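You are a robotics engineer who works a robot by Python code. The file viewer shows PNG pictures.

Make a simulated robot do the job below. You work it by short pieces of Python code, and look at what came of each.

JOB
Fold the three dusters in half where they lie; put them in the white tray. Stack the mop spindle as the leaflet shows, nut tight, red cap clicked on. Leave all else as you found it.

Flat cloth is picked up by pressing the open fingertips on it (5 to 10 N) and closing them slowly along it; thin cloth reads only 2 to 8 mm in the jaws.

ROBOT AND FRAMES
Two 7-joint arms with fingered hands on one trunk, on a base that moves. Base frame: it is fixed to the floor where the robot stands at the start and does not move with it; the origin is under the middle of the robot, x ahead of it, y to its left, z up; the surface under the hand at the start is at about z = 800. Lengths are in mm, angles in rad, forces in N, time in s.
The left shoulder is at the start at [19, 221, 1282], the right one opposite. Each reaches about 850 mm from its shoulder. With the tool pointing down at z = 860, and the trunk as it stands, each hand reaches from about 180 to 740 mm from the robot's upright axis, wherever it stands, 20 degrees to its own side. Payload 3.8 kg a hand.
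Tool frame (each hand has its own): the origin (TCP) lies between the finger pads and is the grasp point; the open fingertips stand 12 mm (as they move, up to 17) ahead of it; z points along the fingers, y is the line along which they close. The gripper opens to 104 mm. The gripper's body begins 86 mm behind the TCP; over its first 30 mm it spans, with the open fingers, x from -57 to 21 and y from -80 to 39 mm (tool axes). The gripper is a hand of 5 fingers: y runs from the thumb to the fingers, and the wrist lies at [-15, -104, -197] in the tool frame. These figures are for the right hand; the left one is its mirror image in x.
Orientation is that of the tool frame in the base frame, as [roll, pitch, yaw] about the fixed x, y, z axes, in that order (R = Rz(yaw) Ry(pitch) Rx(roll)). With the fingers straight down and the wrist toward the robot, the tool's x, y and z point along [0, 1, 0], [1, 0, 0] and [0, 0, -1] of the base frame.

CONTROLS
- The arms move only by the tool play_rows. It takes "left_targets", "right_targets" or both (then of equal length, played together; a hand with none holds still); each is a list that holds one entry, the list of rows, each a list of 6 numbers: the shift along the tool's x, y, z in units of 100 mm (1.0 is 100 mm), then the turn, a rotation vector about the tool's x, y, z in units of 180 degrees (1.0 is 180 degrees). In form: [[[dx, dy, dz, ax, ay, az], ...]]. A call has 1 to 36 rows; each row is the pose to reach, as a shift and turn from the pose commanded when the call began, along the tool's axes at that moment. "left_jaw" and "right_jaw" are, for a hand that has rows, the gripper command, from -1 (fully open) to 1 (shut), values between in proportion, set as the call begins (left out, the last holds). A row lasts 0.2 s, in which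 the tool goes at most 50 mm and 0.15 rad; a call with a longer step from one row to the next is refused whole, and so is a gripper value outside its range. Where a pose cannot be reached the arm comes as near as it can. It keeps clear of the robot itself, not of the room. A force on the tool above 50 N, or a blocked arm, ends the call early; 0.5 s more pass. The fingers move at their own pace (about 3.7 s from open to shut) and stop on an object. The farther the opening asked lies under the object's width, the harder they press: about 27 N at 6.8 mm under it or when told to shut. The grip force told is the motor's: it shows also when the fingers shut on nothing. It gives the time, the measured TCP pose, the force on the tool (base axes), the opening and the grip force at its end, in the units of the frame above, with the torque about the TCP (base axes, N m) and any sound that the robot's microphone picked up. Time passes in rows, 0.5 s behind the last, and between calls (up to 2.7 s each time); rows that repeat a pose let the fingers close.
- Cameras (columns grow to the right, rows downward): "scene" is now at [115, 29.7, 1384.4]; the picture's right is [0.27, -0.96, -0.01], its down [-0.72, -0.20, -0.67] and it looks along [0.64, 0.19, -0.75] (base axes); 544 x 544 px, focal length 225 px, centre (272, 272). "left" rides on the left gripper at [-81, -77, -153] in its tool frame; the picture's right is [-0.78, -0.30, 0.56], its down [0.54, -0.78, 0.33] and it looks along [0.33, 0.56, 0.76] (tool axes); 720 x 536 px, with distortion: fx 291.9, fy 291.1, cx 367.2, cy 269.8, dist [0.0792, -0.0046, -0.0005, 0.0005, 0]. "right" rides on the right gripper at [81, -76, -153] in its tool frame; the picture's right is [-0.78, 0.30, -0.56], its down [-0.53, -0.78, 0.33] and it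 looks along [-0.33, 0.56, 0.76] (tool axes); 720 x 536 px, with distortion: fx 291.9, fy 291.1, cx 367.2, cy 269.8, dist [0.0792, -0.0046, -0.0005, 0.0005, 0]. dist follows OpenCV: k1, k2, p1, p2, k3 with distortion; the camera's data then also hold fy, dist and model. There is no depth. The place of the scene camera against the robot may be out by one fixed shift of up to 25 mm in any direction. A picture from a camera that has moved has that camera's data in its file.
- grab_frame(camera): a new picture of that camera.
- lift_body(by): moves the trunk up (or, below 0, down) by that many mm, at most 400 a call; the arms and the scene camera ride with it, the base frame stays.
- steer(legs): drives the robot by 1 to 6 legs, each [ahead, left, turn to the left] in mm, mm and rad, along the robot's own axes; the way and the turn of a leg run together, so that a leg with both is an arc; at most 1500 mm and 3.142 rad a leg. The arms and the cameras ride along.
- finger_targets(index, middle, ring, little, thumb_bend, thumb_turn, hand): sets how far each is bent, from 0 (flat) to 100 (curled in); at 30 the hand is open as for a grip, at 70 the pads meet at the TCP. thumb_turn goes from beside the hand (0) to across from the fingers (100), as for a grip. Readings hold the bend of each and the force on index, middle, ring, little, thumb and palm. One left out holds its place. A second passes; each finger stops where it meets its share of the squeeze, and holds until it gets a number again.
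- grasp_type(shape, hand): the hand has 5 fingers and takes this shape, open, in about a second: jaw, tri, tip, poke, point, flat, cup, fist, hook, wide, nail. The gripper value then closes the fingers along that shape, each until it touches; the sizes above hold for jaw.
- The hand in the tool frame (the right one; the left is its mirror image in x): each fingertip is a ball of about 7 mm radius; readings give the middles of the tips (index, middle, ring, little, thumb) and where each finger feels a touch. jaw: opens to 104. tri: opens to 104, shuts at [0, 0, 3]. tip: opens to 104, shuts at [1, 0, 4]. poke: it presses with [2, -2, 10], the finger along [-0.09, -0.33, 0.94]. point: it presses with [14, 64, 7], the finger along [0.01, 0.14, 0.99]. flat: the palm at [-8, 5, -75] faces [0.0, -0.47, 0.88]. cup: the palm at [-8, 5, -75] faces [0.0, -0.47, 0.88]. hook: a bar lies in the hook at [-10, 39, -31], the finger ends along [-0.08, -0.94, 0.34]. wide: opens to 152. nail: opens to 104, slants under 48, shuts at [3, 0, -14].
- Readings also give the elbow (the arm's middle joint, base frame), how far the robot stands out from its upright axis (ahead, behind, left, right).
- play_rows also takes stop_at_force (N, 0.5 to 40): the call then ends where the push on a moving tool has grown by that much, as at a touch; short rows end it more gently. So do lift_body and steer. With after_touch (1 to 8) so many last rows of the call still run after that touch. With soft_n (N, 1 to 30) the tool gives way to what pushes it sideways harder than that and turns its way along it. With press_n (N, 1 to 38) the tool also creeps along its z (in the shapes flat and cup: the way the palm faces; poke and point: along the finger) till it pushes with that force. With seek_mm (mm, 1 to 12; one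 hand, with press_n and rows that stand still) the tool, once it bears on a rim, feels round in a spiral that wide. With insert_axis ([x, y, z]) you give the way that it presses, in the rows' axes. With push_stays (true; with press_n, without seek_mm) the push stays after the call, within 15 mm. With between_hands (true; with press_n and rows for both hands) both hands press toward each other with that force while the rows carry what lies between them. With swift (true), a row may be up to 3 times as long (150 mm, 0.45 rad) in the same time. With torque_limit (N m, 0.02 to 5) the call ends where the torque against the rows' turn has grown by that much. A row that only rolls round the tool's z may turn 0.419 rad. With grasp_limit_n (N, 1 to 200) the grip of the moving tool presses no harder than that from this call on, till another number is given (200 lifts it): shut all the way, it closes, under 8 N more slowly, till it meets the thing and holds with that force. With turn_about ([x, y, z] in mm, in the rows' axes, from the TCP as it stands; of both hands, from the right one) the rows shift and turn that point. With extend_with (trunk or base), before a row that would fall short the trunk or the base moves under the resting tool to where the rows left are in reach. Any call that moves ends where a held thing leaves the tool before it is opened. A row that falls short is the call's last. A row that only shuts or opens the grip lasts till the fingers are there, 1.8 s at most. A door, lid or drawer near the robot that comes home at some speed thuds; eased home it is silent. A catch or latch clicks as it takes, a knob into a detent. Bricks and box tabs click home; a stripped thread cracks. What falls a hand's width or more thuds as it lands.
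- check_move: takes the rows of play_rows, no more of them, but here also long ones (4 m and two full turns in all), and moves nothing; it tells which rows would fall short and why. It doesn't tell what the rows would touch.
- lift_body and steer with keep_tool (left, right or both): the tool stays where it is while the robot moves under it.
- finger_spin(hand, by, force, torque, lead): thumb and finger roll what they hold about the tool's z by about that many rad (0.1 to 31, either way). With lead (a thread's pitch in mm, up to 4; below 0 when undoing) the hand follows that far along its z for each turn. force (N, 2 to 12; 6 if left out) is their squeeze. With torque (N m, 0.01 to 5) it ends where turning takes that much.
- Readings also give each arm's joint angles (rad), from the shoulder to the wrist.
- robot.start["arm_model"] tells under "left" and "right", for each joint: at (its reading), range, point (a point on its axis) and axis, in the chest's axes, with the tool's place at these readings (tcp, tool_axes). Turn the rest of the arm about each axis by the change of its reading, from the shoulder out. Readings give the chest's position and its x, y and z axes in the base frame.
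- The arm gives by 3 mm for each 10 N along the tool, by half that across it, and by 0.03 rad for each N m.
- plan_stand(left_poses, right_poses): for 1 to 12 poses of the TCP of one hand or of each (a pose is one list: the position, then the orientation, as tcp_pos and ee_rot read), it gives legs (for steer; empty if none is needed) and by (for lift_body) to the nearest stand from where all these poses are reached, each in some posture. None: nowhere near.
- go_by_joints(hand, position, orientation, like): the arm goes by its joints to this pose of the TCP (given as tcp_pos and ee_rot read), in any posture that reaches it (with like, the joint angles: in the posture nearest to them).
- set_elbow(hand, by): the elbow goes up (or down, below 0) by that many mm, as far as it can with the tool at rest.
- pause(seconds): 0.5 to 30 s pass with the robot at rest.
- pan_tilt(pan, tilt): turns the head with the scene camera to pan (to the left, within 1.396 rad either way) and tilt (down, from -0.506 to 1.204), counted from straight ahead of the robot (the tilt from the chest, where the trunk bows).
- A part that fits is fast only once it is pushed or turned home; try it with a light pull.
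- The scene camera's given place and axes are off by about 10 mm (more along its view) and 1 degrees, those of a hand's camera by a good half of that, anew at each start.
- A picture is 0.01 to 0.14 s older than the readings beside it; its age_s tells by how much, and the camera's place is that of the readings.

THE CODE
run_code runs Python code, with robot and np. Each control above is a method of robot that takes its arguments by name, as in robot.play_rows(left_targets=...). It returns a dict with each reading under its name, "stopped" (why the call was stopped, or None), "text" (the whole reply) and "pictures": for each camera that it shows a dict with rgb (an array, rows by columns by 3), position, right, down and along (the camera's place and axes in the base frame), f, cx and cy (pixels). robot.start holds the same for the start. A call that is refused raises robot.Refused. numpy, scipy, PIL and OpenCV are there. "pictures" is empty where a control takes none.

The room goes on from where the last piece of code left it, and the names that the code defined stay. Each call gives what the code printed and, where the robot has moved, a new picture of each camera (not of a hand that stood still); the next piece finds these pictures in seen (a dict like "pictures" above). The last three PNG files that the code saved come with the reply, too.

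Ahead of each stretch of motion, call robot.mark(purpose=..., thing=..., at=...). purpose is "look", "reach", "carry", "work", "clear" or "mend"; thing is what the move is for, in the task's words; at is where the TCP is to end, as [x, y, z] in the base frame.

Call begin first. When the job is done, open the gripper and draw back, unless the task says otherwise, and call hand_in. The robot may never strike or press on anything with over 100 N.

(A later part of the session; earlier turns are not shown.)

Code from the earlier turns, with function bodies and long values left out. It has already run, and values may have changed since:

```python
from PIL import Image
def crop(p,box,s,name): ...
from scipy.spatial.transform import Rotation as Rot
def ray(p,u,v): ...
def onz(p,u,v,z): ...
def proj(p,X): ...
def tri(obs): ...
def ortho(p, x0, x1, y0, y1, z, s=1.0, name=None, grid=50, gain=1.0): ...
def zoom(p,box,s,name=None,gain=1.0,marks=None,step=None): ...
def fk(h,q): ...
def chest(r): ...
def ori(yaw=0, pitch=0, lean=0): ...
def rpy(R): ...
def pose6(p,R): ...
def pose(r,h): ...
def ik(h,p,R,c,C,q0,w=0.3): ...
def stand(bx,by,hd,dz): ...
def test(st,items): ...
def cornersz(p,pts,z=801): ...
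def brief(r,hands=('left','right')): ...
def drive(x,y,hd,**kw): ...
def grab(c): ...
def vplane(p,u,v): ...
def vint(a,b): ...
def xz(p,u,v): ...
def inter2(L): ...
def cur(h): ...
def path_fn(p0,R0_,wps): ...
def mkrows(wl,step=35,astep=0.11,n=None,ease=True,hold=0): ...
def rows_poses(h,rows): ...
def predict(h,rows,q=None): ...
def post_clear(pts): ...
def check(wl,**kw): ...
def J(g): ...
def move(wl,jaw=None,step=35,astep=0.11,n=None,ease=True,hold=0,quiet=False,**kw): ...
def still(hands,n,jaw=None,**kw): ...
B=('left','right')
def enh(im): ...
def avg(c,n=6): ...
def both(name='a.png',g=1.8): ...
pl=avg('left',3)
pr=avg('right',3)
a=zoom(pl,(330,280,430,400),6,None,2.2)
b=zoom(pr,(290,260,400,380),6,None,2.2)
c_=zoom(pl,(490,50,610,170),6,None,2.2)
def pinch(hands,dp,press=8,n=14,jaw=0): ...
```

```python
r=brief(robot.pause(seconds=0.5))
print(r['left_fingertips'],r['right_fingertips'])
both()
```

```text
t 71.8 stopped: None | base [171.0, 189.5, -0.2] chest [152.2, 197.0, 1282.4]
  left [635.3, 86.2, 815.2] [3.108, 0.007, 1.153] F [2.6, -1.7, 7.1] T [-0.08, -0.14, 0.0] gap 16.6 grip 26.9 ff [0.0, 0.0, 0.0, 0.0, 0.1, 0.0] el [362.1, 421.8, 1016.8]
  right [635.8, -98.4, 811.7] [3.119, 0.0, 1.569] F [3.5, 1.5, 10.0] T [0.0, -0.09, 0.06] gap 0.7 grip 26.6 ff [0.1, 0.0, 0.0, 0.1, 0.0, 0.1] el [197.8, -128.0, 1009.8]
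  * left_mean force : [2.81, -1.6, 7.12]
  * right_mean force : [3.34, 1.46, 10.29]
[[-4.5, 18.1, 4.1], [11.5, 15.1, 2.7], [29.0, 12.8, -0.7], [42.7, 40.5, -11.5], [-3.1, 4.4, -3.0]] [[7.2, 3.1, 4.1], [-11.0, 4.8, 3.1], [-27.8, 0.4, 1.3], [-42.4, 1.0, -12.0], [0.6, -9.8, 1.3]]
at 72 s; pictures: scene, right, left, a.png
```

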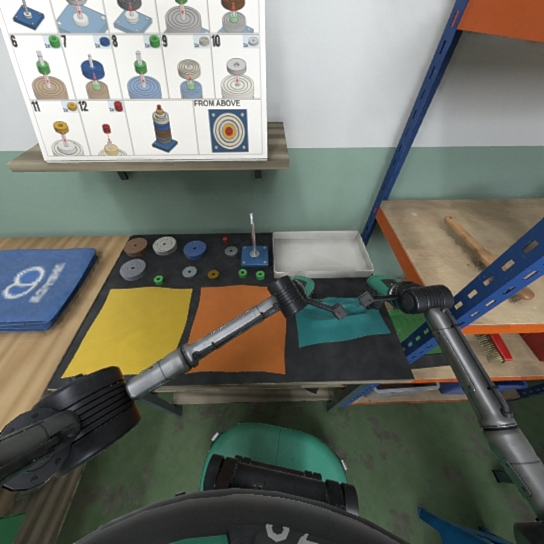

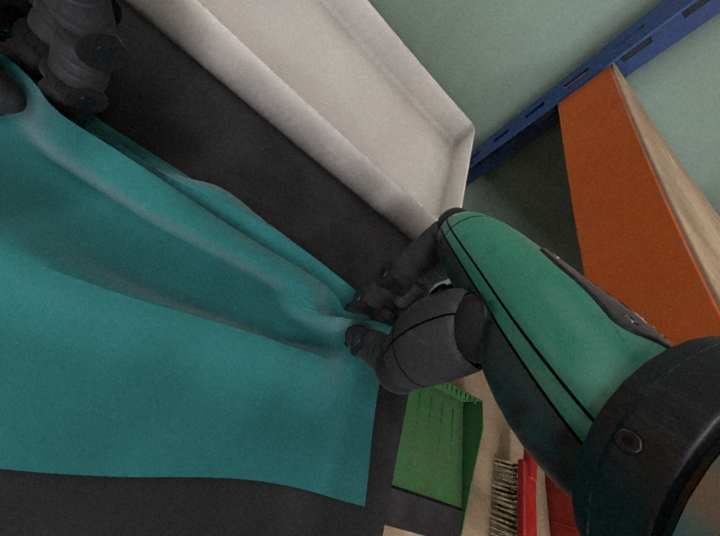

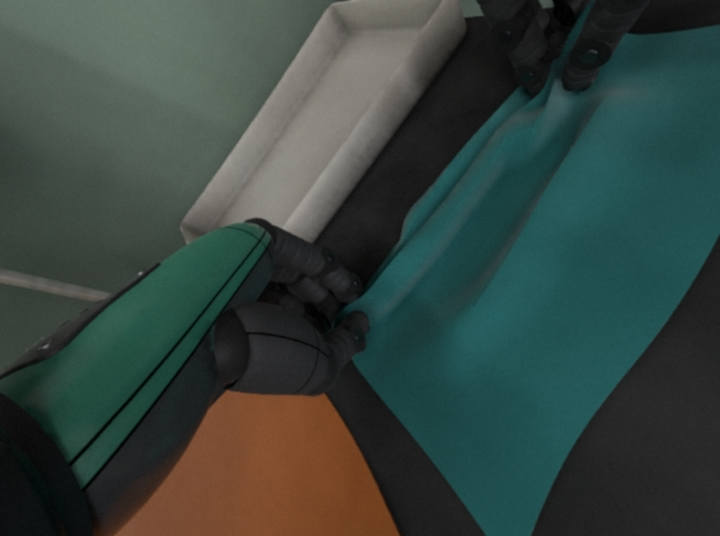

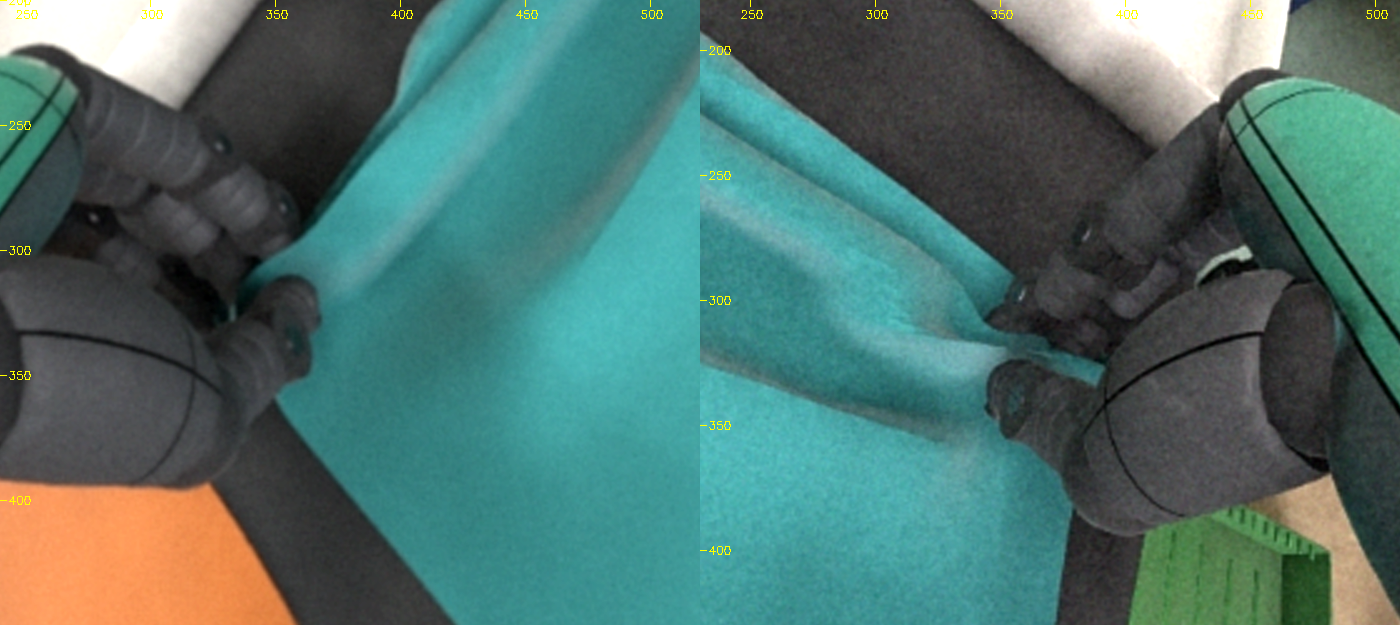

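```python
robot.mark(purpose='work',thing='teal duster',at=[560,-98,935])
r=move({'left':[([632,86,835],ori(-24)),([600,88,900],ori(-24)),([570,88,945],ori(-24))],'right':[([632,-99,832],ori(0)),([598,-99,897],ori(0)),([566,-99,942],ori(0))]},step=16)
print(r['left_fingertips'],r['right_fingertips'])
zoom(grab('scene'),(260,250,440,400),6,'b.png',1.4)
```

```text
t 75.2 stopped: None | base [171.0, 189.5, -0.2] chest [153.2, 196.2, 1282.0]
  left [569.3, 87.8, 940.6] [-3.128, -0.009, 1.157] F [0.0, -1.8, -0.3] T [-0.03, 0.03, -0.02] gap 13.4 grip 26.8 ff [0.1, 0.1, 0.0, 0.1, 0.1, 0.0] el [364.8, 424.0, 1017.9]
  right [564.4, -100.5, 936.4] [-3.131, -0.002, 1.571] F [0.3, 1.9, -0.2] T [0.05, 0.0, -0.02] gap 0.0 grip 27.3 ff [0.0, 0.1, 0.0, 0.0, 0.1, 0.0] el [157.1, -161.0, 1020.2]
  * left joints allow a turn about the tool's z of : [3.84, -0.873]
  * right joints allow a turn about the tool's z of : [1.745, -3.491]
[[-7.4, 16.4, 4.8], [11.0, 12.9, 3.0], [27.7, 10.9, -0.1], [42.7, 40.5, -11.5], [-3.2, 3.8, -2.9]] [[7.2, 3.1, 4.1], [-10.6, 3.7, 2.7], [-27.8, 0.4, 1.3], [-42.4, 1.0, -12.0], [0.2, -9.0, 0.8]]
at 75 s; pictures: scene, right, left, b.png
```

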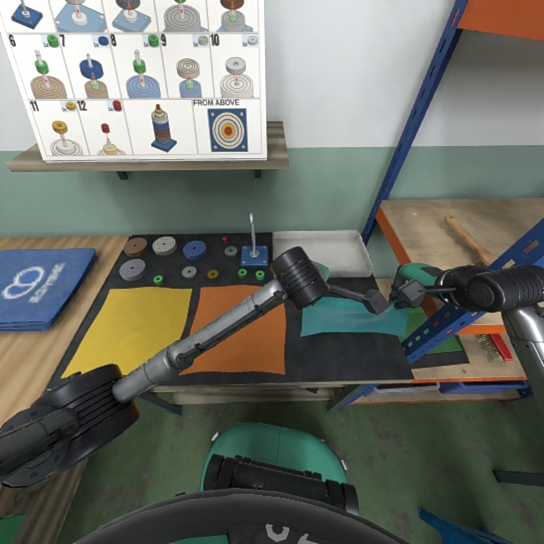

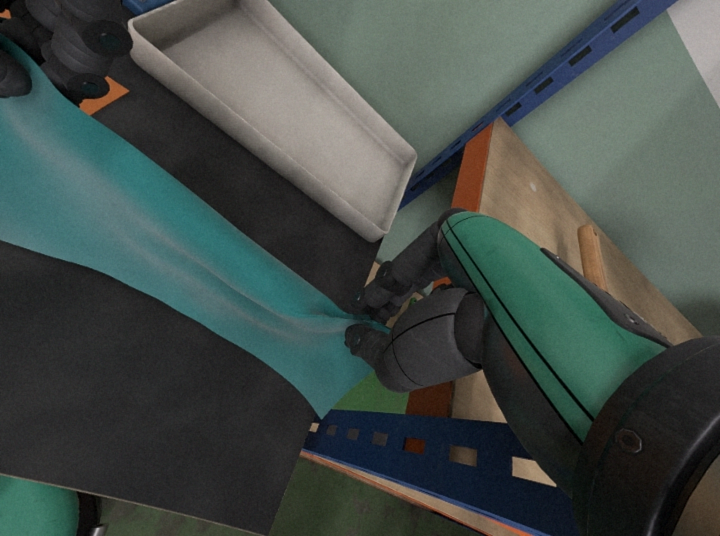

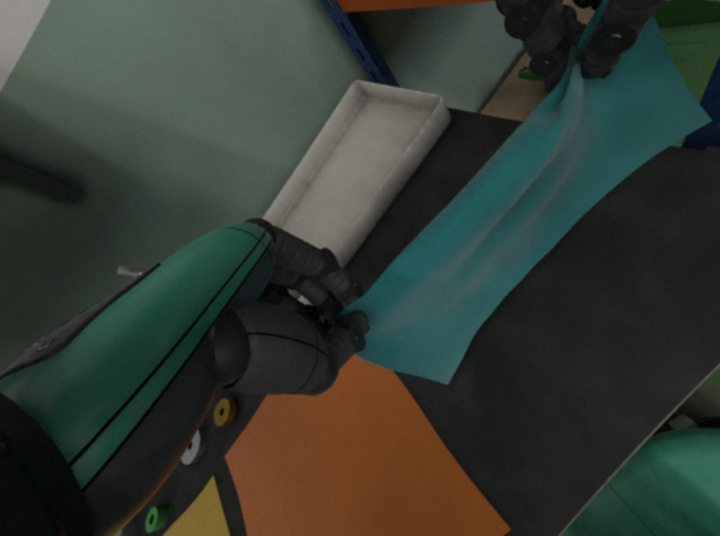

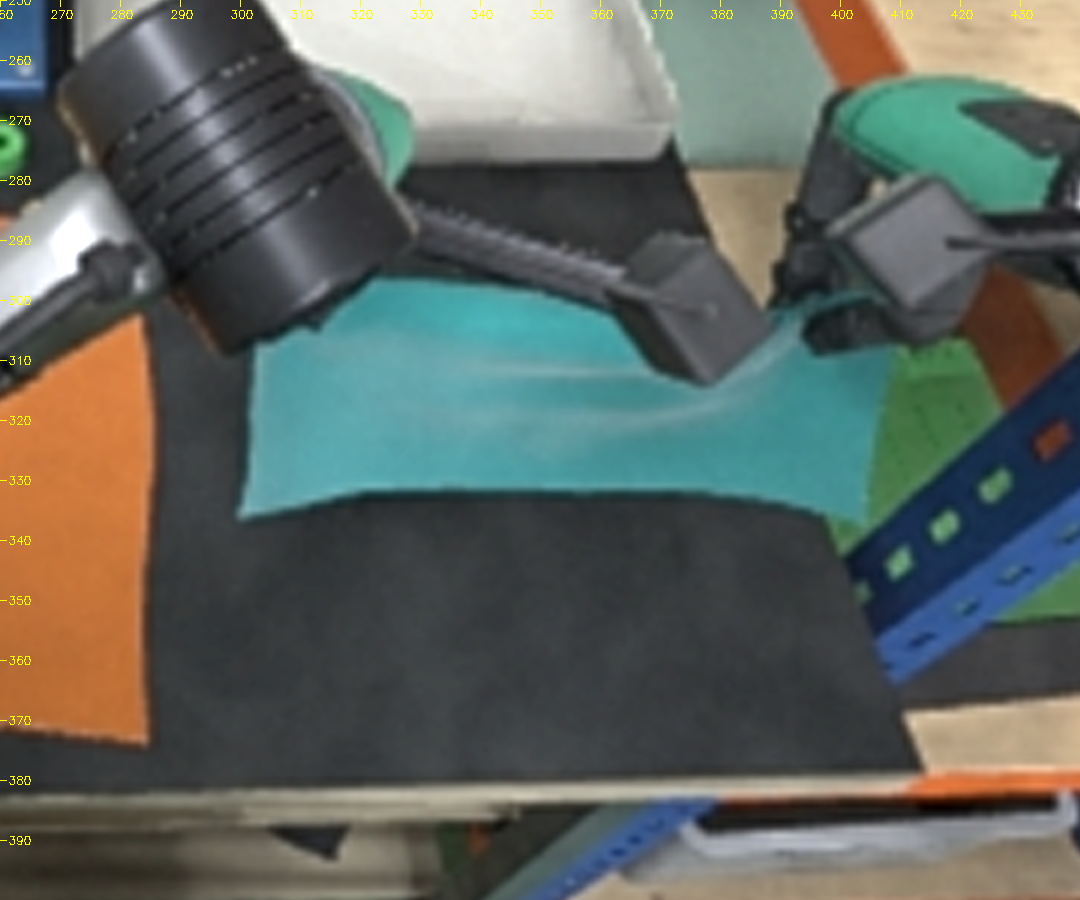

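```python
pl=grab('left');pr=grab('right');ps=grab('scene')
print(tri([(pl,448,384),(ps,299.5,336.5)]))
print(tri([(pl,711,121),(pr,322,419),(ps,404.5,337.5)]),tri([(pl,711,121),(pr,322,419)]))
a=zoom(pl,(480,0,720,200),3.5,None,2.2);b=zoom(pr,(0,0,240,200),3.5,None,2.2)
Image.fromarray(np.hstack([a,b])).save('a.png')
both('b.png',2.2)
```

```text
(array([537.66, 105.12, 818.17]), [6.8, 6.8])
(array([ 518.45, -159.27,  819.29]), [4.5, 9.4, 10.3]) (array([ 514.79, -128.74,  862.06]), [0.2, 0.2])
at 76 s; pictures: a.png, b.png
```

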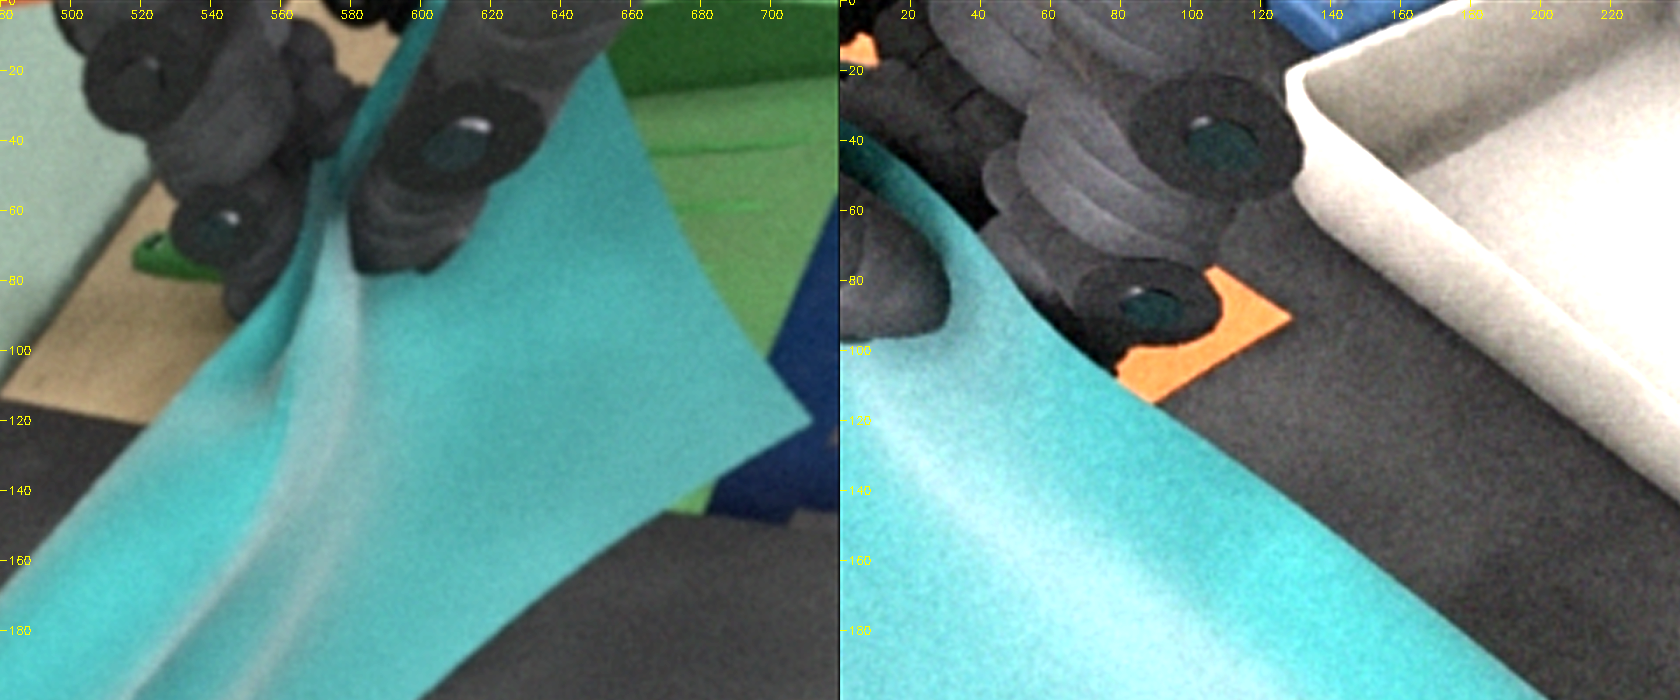

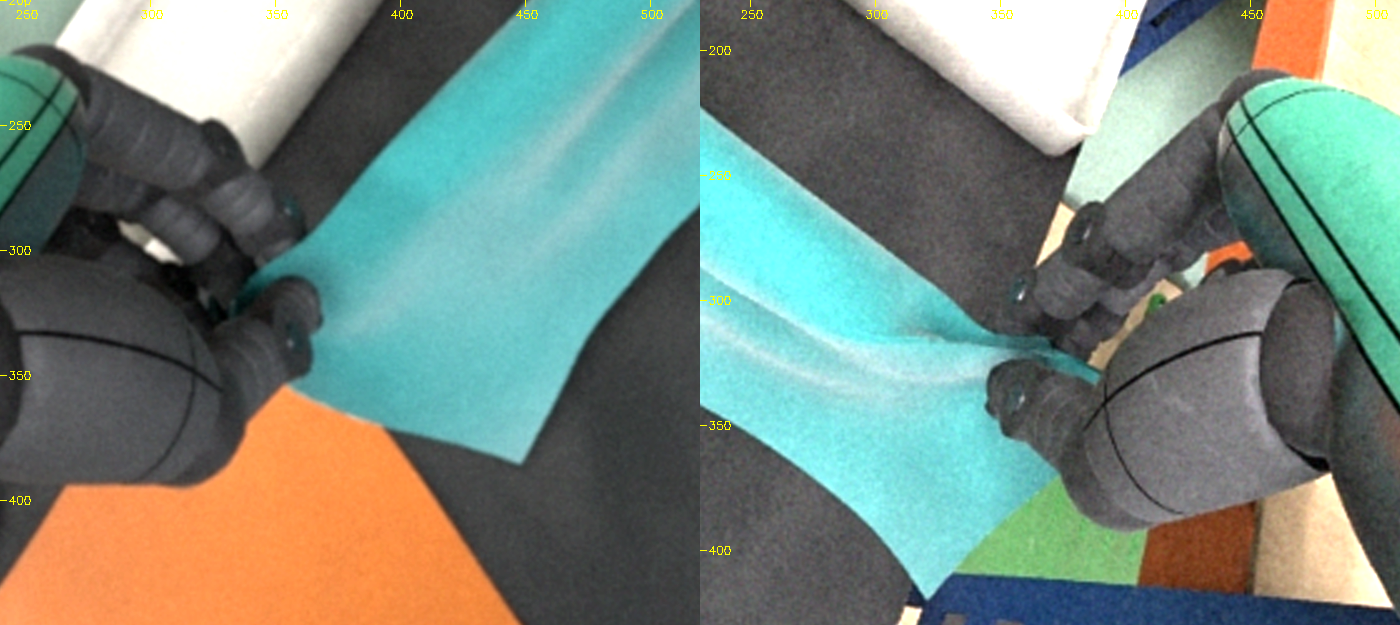

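```python
def oriw(yaw,pitch): return Rot.from_euler('y',-pitch,degrees=True).as_matrix()@ori(yaw)
wl={'left':[([548,86,935],oriw(-24,-38))],'right':[([545,-98,932],oriw(0,-38))]}
check(wl)
```

```text
8 rows; every row is in reach
left fingertips at the last pose, as now bent (base frame): [[555.0, 73.0, 925.0], [559.0, 91.0, 923.0], [565.0, 107.0, 922.0], [598.0, 109.0, 911.0], [552.0, 82.0, 936.0]]
right fingertips at the last pose, as now bent (base frame): [[545.0, -91.0, 927.0], [546.0, -108.0, 927.0], [544.0, -126.0, 931.0], [553.0, -140.0, 941.0], [537.0, -98.0, 937.0]]
  left maxerr 0.0 q [ 0.51  0.04 -0.58  1.64  0.53 -1.85  0.59] elbow [ 388.  369. 1033.] post 316
  right maxerr 0.0 q [ 0.5   0.37 -0.33  1.66  0.52 -1.99  0.18] elbow [ 274. -153. 1047.] post 62
at 76 s; pictures: scene
```

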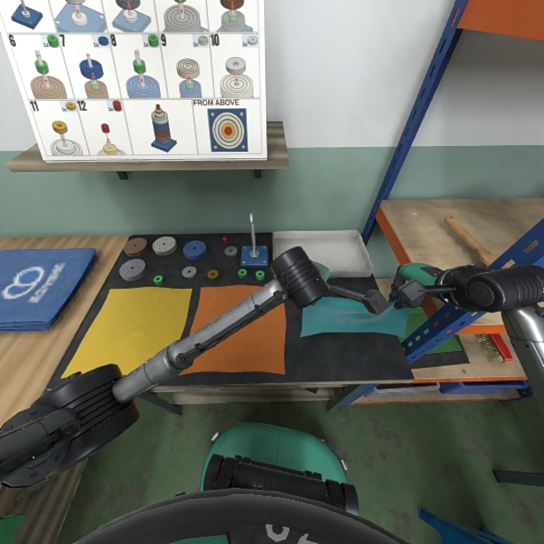

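```python
r=move({'left':[([548,86,932],oriw(-24,-35))],'right':[([545,-98,928],oriw(0,-35))]})
```

```text
t 77.6 stopped: None | base [171.0, 189.5, -0.2] chest [153.8, 196.4, 1282.5]
  left [548.3, 86.2, 932.4] [-2.57, 0.241, 1.22] F [0.1, -0.3, 0.2] T [0.04, 0.01, 0.0] gap 12.6 grip 26.9 ff [0.2, 0.0, 0.1, 0.1, 0.0, 0.0] el [421.0, 411.0, 1054.0]
  right [545.0, -98.5, 927.8] [-2.522, -0.001, 1.566] F [1.7, 2.3, 0.3] T [-0.33, 0.19, 0.03] gap 0.0 grip 26.9 ff [0.0, 0.0, 0.0, 0.0, 0.0, 0.0] el [264.0, -155.9, 1044.0]
  * left joints allow a turn about the tool's z of : [2.094, -1.92]
  * right joints allow a turn about the tool's z of : [2.269, -1.745]
at 78 s; pictures: scene, right, left
```

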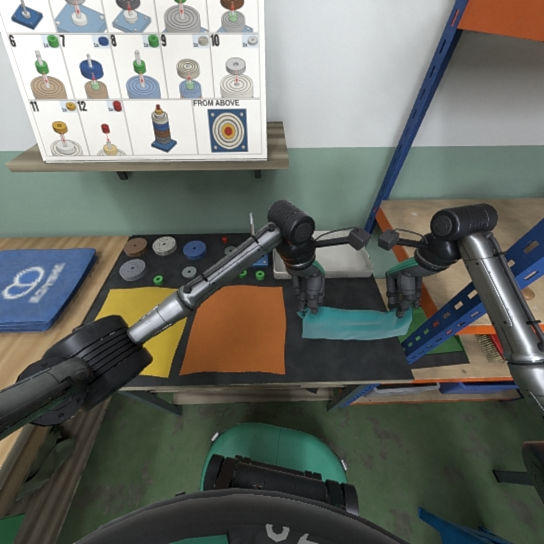

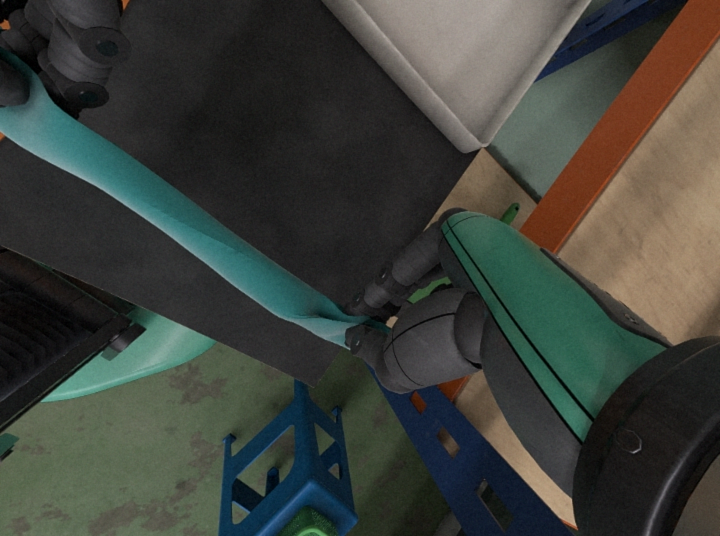

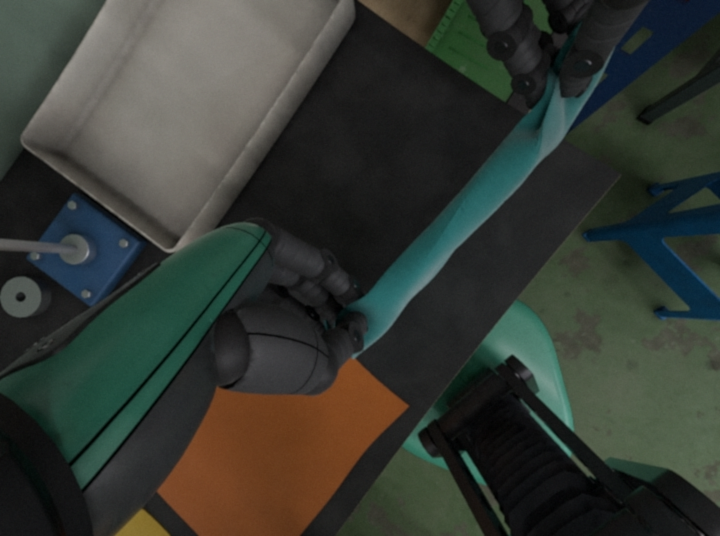

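```python
P4=dict(seen)
robot.mark(purpose='work',thing='teal duster',at=[640,-98,820])
r=move({'left':[([560,86,895],oriw(-24,-33)),([598,86,850],oriw(-24,-26)),([640,86,824],oriw(-24,-18))],'right':[([557,-98,891],oriw(0,-33)),([597,-98,846],oriw(0,-26)),([642,-98,821],oriw(0,-18))]},step=14)
both()
```

```text
t 81.1 stopped: None | base [170.9, 189.5, -0.2] chest [153.3, 196.4, 1282.5]
  left [640.8, 85.2, 824.0] [-2.854, 0.124, 1.171] F [-0.6, -0.3, 0.9] T [0.02, 0.05, 0.0] gap 12.3 grip 27.0 ff [0.0, 0.0, 0.0, 0.0, 0.1, 0.0] el [418.1, 404.1, 1050.9]
  right [643.0, -97.5, 821.8] [-2.833, 0.005, 1.573] F [0.9, 1.2, 0.1] T [-0.16, 0.12, -0.04] gap 0.0 grip 26.9 ff [0.1, 0.0, 0.0, 0.0, 0.0, 0.0] el [274.9, -130.0, 1037.0]
  * left joints allow a turn about the tool's z of : [1.396, -1.396]
  * right joints allow a turn about the tool's z of : [1.745, -1.222]
at 81 s; pictures: scene, right, left, a.png
```

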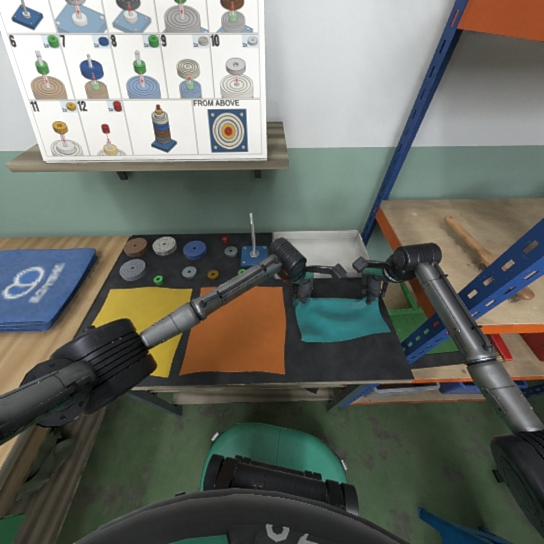

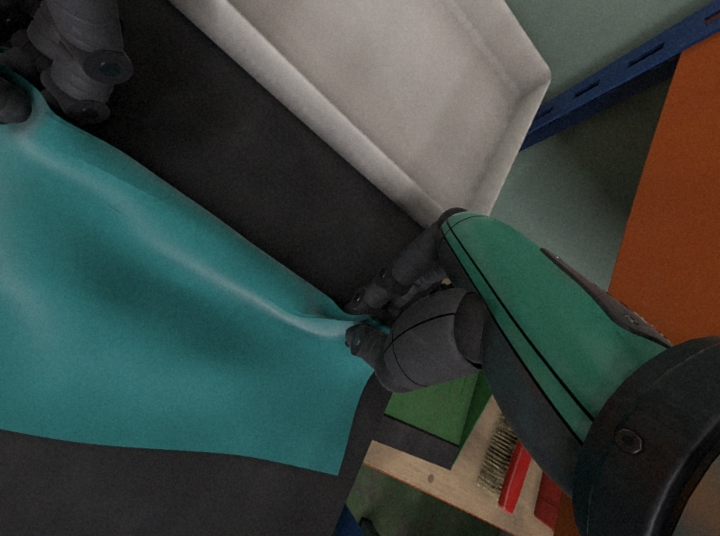

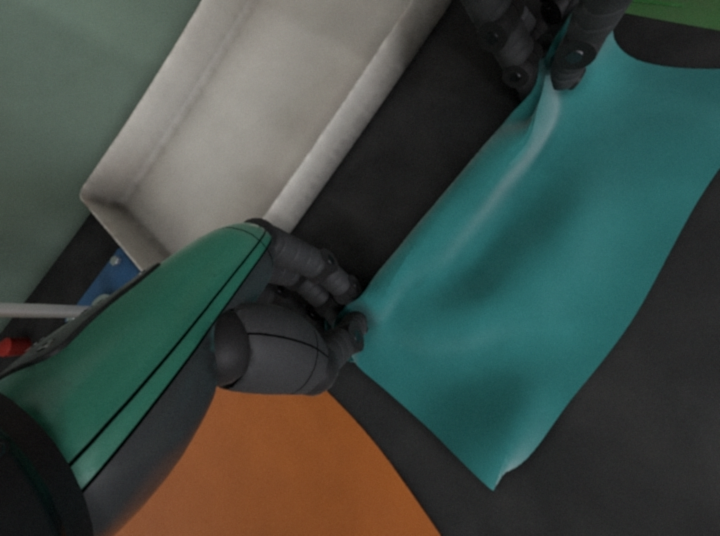

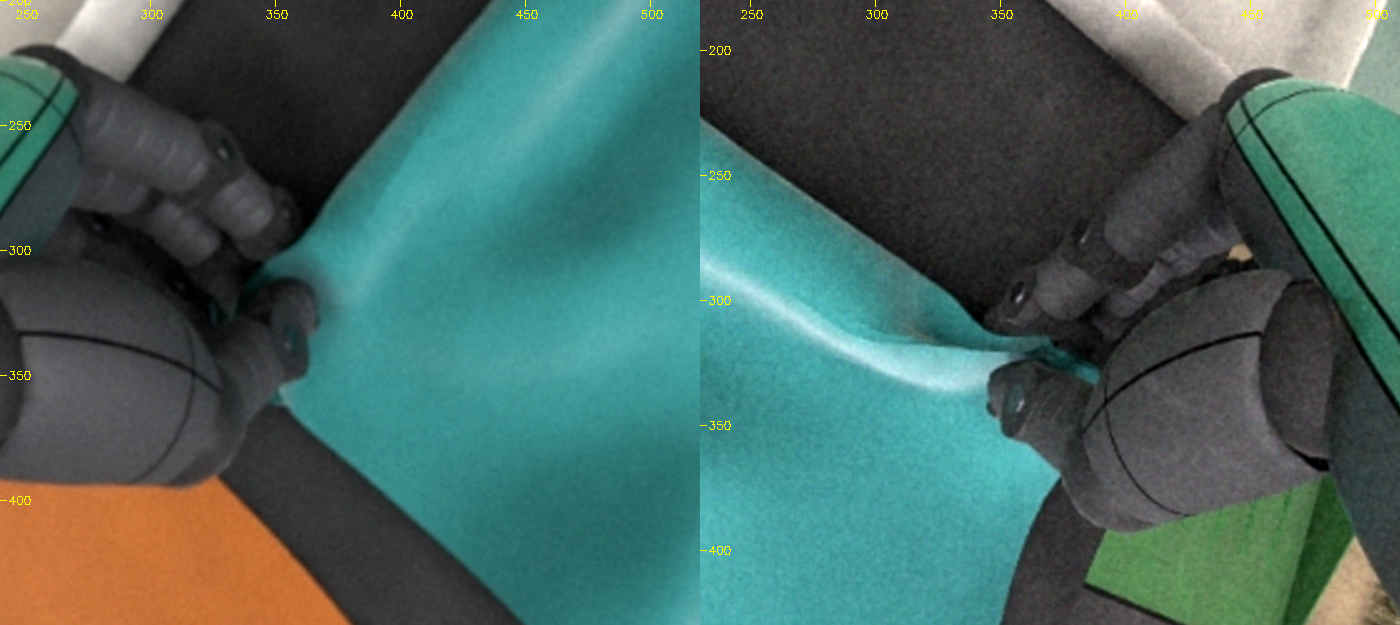

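```python
def teal_view(name='a.png',x0=460,x1=740,y0=-170,y1=170,g=2.0):
    pl=avg('left',2);pr=avg('right',2)
    a=ortho(pl,x0,x1,y0,y1,804,2,gain=g);b=ortho(pr,x0,x1,y0,y1,800,2,gain=g)
    Image.fromarray(np.hstack([a,b])).save(name);return pl,pr
pl,pr=teal_view()
zoom(grab('scene'),(280,270,410,370),8,'b.png',1.5)
```

```text
at 81 s; pictures: a.png, b.png
```

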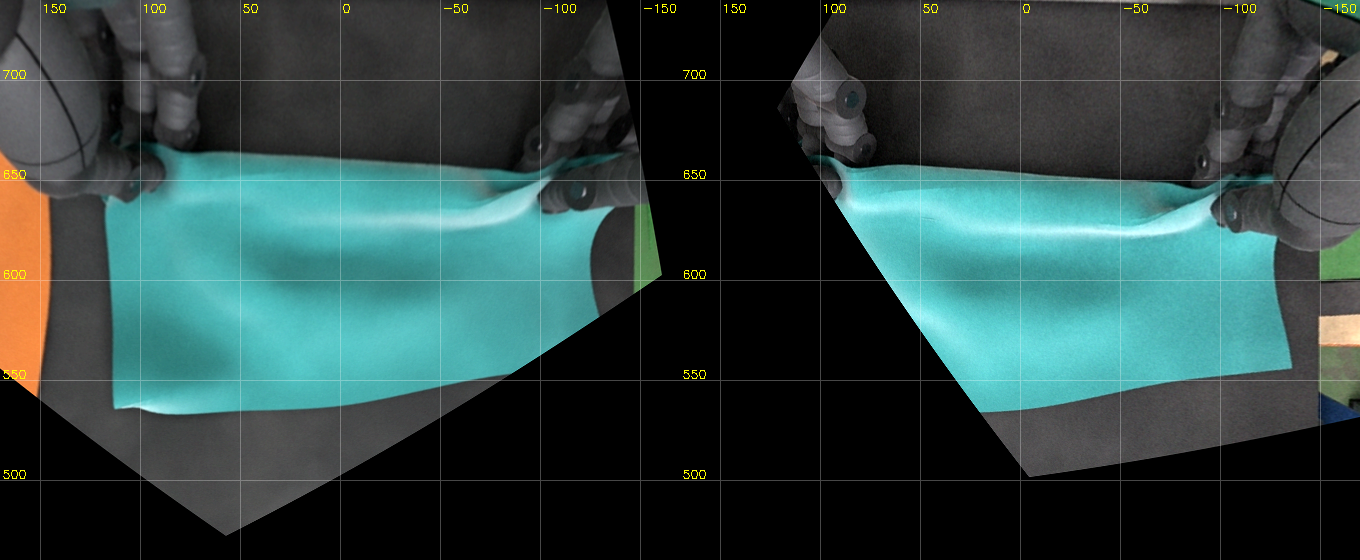

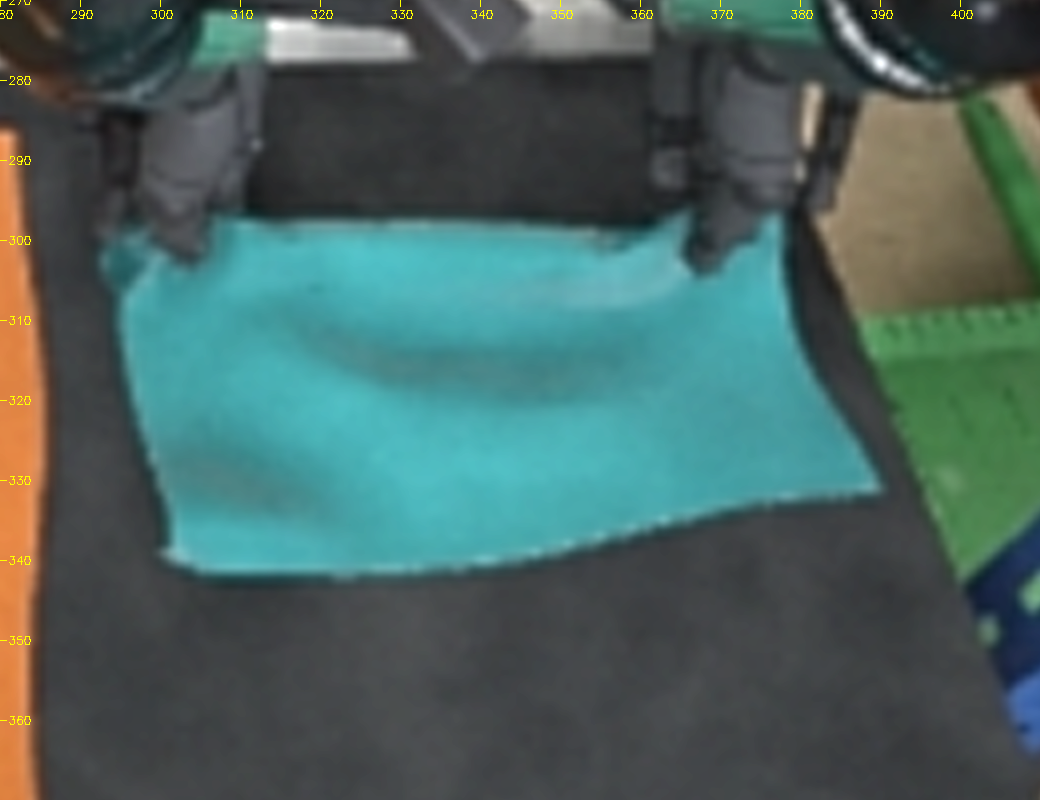

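```python
r=move({'left':[([665,86,828],oriw(-24,-12)),([686,86,824],oriw(-24,-6))],'right':[([667,-98,825],oriw(0,-12)),([690,-98,821],oriw(0,-6))]},step=12)
pl,pr=teal_view()
zoom(grab('scene'),(280,260,410,360),8,'b.png',1.5)
```

```text
t 82.5 stopped: None | base [170.9, 189.5, -0.2] chest [152.7, 196.5, 1282.6]
  left [685.5, 86.0, 824.6] [-3.045, 0.045, 1.149] F [-1.0, 0.6, 0.6] T [-0.08, -0.03, 0.02] gap 11.1 grip 26.7 ff [0.1, 0.0, 0.0, 0.6, 0.1, 0.0] el [419.9, 405.1, 1053.1]
  right [688.8, -98.0, 821.0] [-3.037, -0.002, 1.572] F [0.2, 0.4, 0.2] T [0.0, 0.06, -0.02] gap 0.0 grip 26.9 ff [0.0, 0.0, 0.0, 0.0, 0.0, 0.0] el [276.9, -123.8, 1036.0]
  * left_touch : [None, None, None, [48.2, 43.1, -15.1], None]
  * left joints allow a turn about the tool's z of : [1.396, -1.222]
  * right joints allow a turn about the tool's z of : [1.571, -1.047]
at 83 s; pictures: scene, right, left, a.png, b.png
```

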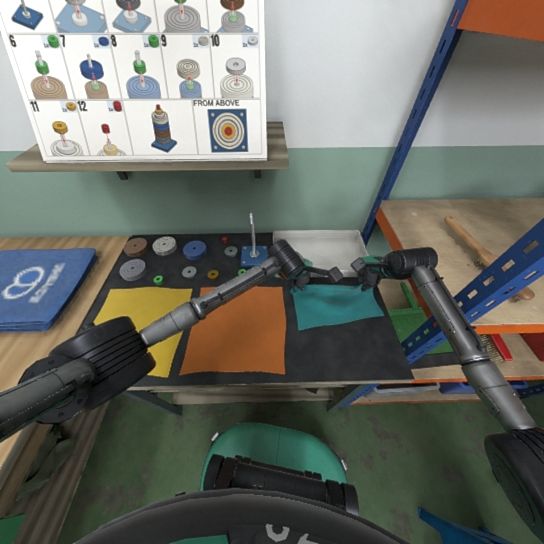

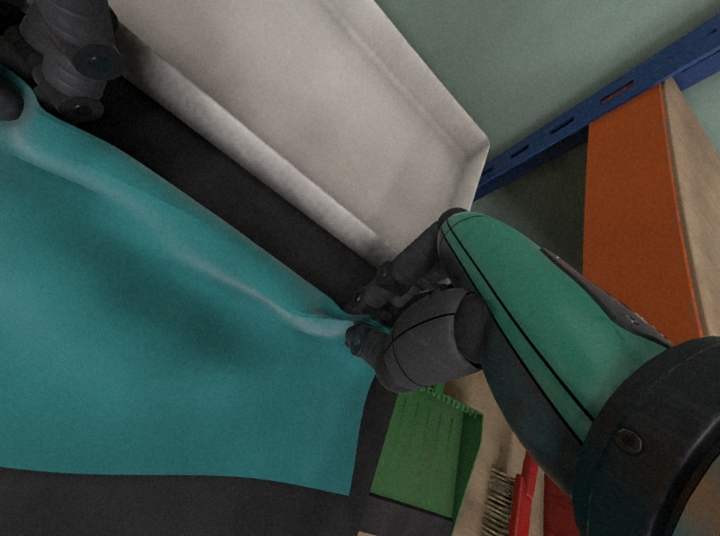

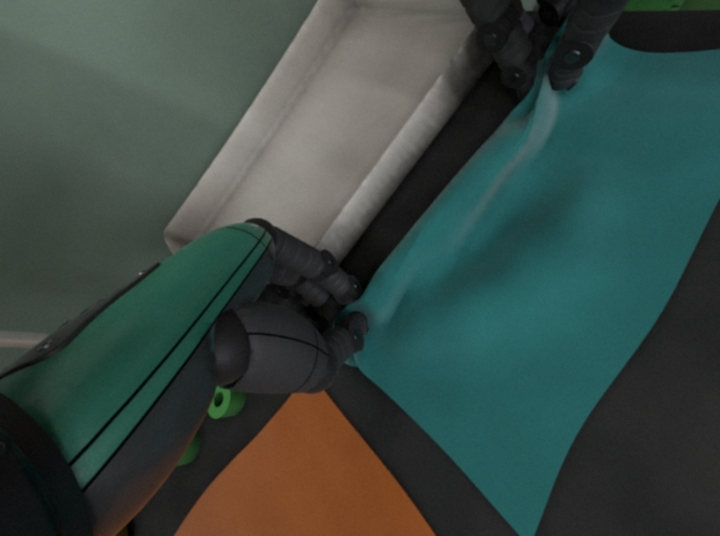

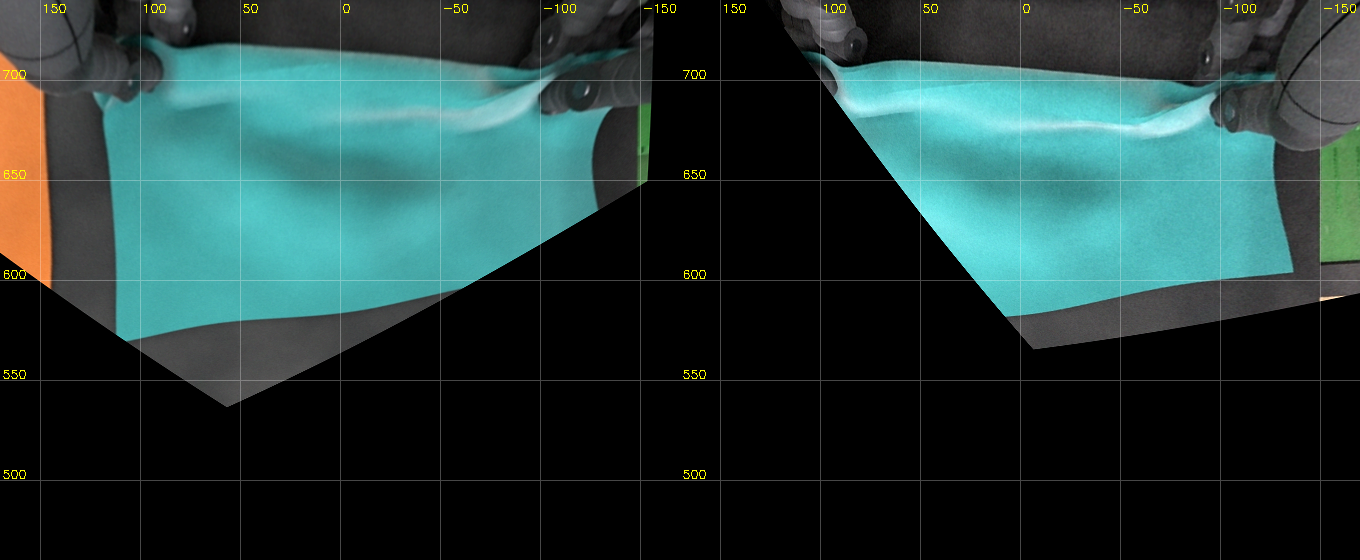

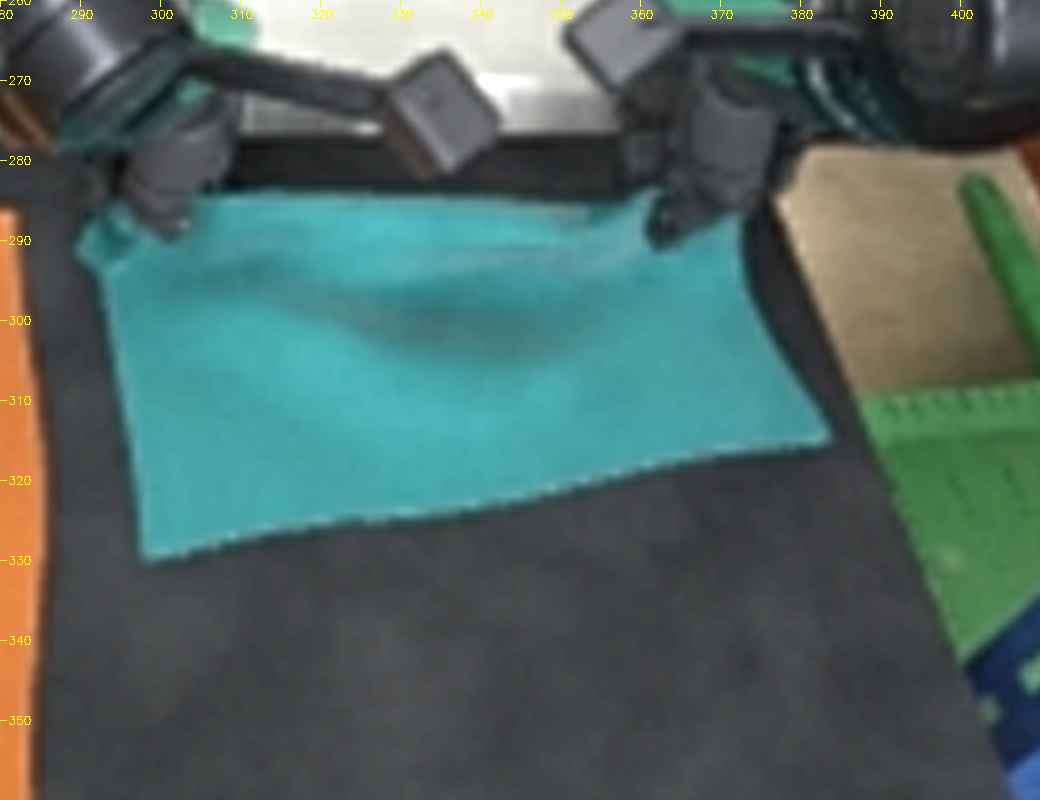

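```python
robot.mark(purpose='mend',thing='teal duster',at=[620,-90,812])
r=move({'left':[([683,86,826],oriw(-22,-8)),([686,86,835],oriw(-22,-10)),([688,85,870],oriw(-22,-6)),([660,80,880],oriw(-22,0))],
        'right':[([688,-98,823],oriw(0,-8)),([694,-98,832],oriw(0,-10)),([696,-98,867],oriw(0,-6)),([670,-97,877],oriw(0,0))]},jaw=28,n=14)
pl,pr=teal_view()
```

```text
t 86.1 stopped: None | base [170.9, 189.5, -0.2] chest [153.0, 196.4, 1282.6]
  left [659.8, 80.4, 879.3] [3.141, -0.002, 1.187] F [-0.3, 0.2, -0.5] T [-0.03, -0.05, 0.01] gap 28.3 grip 0.0 ff [0.1, 0.0, 0.1, 0.1, 0.0, 0.0] el [414.1, 423.1, 1047.9]
  right [670.9, -97.2, 877.1] [3.14, 0.0, 1.571] F [0.3, -0.3, 0.0] T [0.04, 0.06, 0.03] gap 28.9 grip 0.0 ff [0.1, 0.1, 0.0, 0.0, 0.1, 0.0] el [242.1, -140.0, 1027.1]
  * left joints allow a turn about the tool's z of : [2.094, -1.396]
  * right joints allow a turn about the tool's z of : [2.269, -1.745]
at 86 s; pictures: scene, right, left, a.png
```

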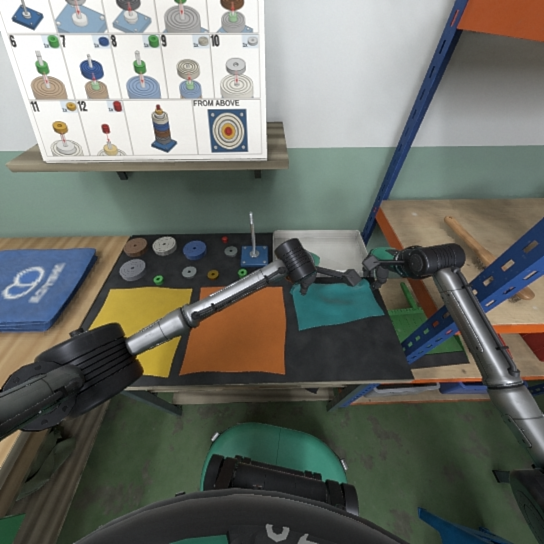

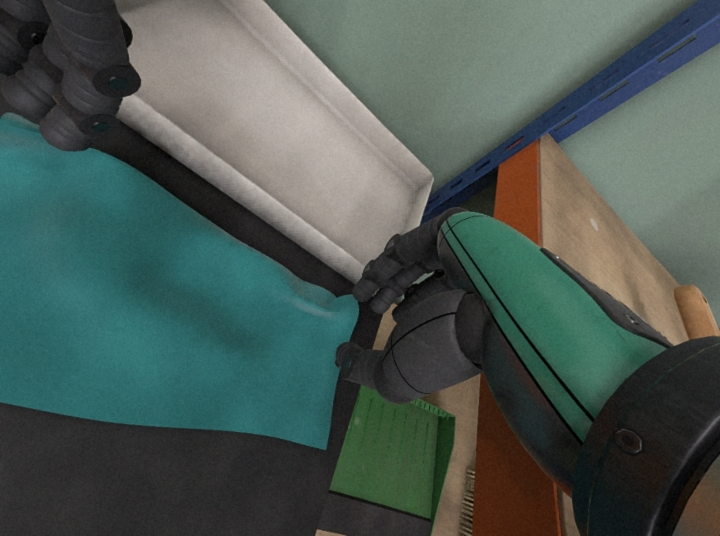

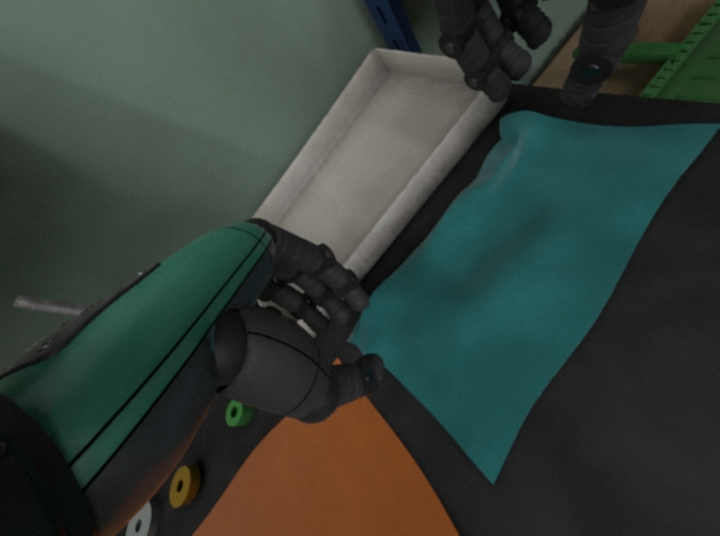

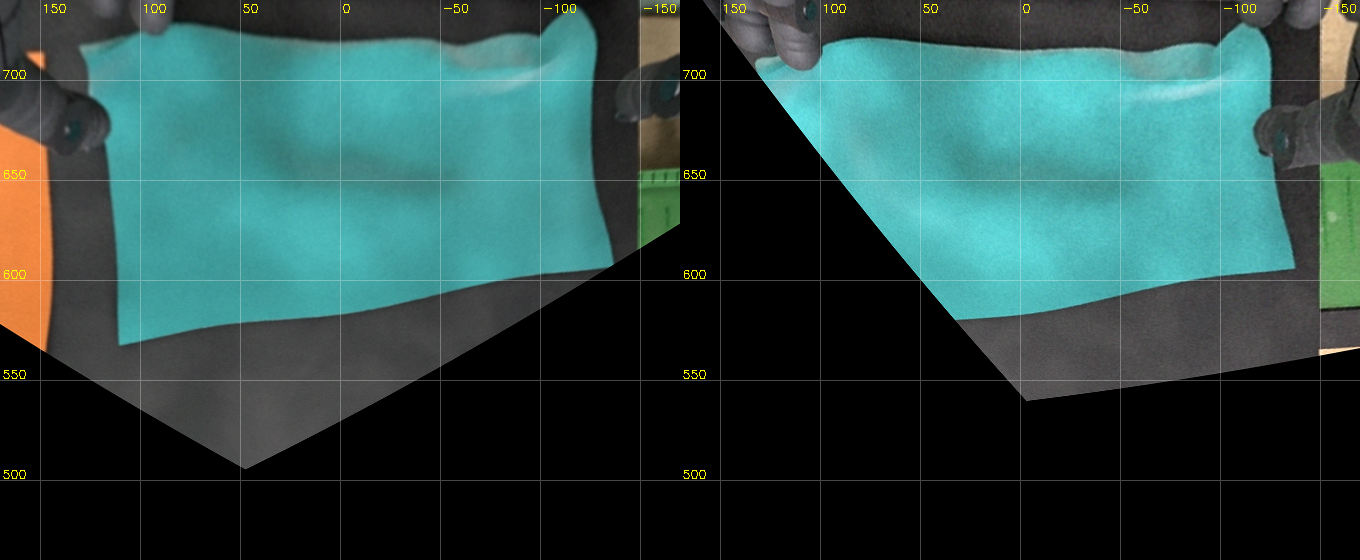

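```python
r=move({'left':[([625,80,850],oriw(-22,4)),([612,80,819],oriw(-22,6))],'right':[([650,-98,846],oriw(0,4)),([642,-100,816],oriw(0,6))]},step=16,quiet=True)
r=still(B,4,press_n=4)
pL=pose(r,'left')[0];pR=pose(r,'right')[0]
r=move({'left':[(pL+[-80,2,0],oriw(-22,6))],'right':[(pR+[-105,2,0],oriw(0,6))]},step=12,press_n=4)
pl,pr=teal_view(x0=430)
zoom(grab('scene'),(280,260,420,390),7,'b.png',1.5)
```

```text
t 88.6 stopped: None | base [170.9, 189.5, -0.2] chest [152.1, 196.6, 1282.4]
  left [611.9, 79.8, 815.5] [3.043, -0.042, 1.187] F [-0.6, 0.4, 4.4] T [0.05, 0.12, 0.0] gap 28.9 grip 0.0 ff [0.1, 0.0, 0.1, 0.0, 2.2, 0.0] el [375.9, 436.0, 1024.9]
  right [641.8, -99.4, 814.3] [3.04, -0.003, 1.571] F [-0.7, -0.3, 3.7] T [0.05, 0.12, 0.02] gap 29.0 grip 0.1 ff [0.0, 0.0, 0.0, 0.0, 0.0, 0.0] el [190.1, -136.0, 1012.1]
  * left_mean force : [-0.29, 0.16, 1.35]
  * left_touch : [None, None, None, None, [-4.7, -24.8, 12.0]]
  * right_mean force : [-0.56, -0.35, 2.29]
  * left joints allow a turn about the tool's z of : [2.618, -1.047]
  * right joints allow a turn about the tool's z of : [1.396, -2.094]
t 91.3 stopped: None | base [171.0, 189.5, -0.2] chest [153.1, 196.9, 1282.5]
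  left [535.5, 81.6, 815.8] [3.04, -0.038, 1.187] F [4.5, -0.2, 7.8] T [0.06, 0.15, -0.06] gap 29.0 grip 0.1 ff [0.1, 0.0, 0.0, 0.0, 4.4, 0.0] el [338.0, 453.0, 1011.0]
  right [540.6, -97.2, 813.8] [3.028, -0.004, 1.571] F [5.3, -0.7, 7.8] T [0.07, 0.12, 0.04] gap 29.5 grip 0.0 ff [0.0, 0.1, 0.1, 0.1, 0.0, 0.1] el [88.1, -149.1, 1021.1]
  * left_touch : [None, None, None, None, [-3.7, -26.6, 11.9]]
  * left joints allow a turn about the tool's z of : [4.014, -1.222]
  * right joints allow a turn about the tool's z of : [0.698, -3.665]
at 92 s; pictures: scene, right, left, a.png, b.png
```

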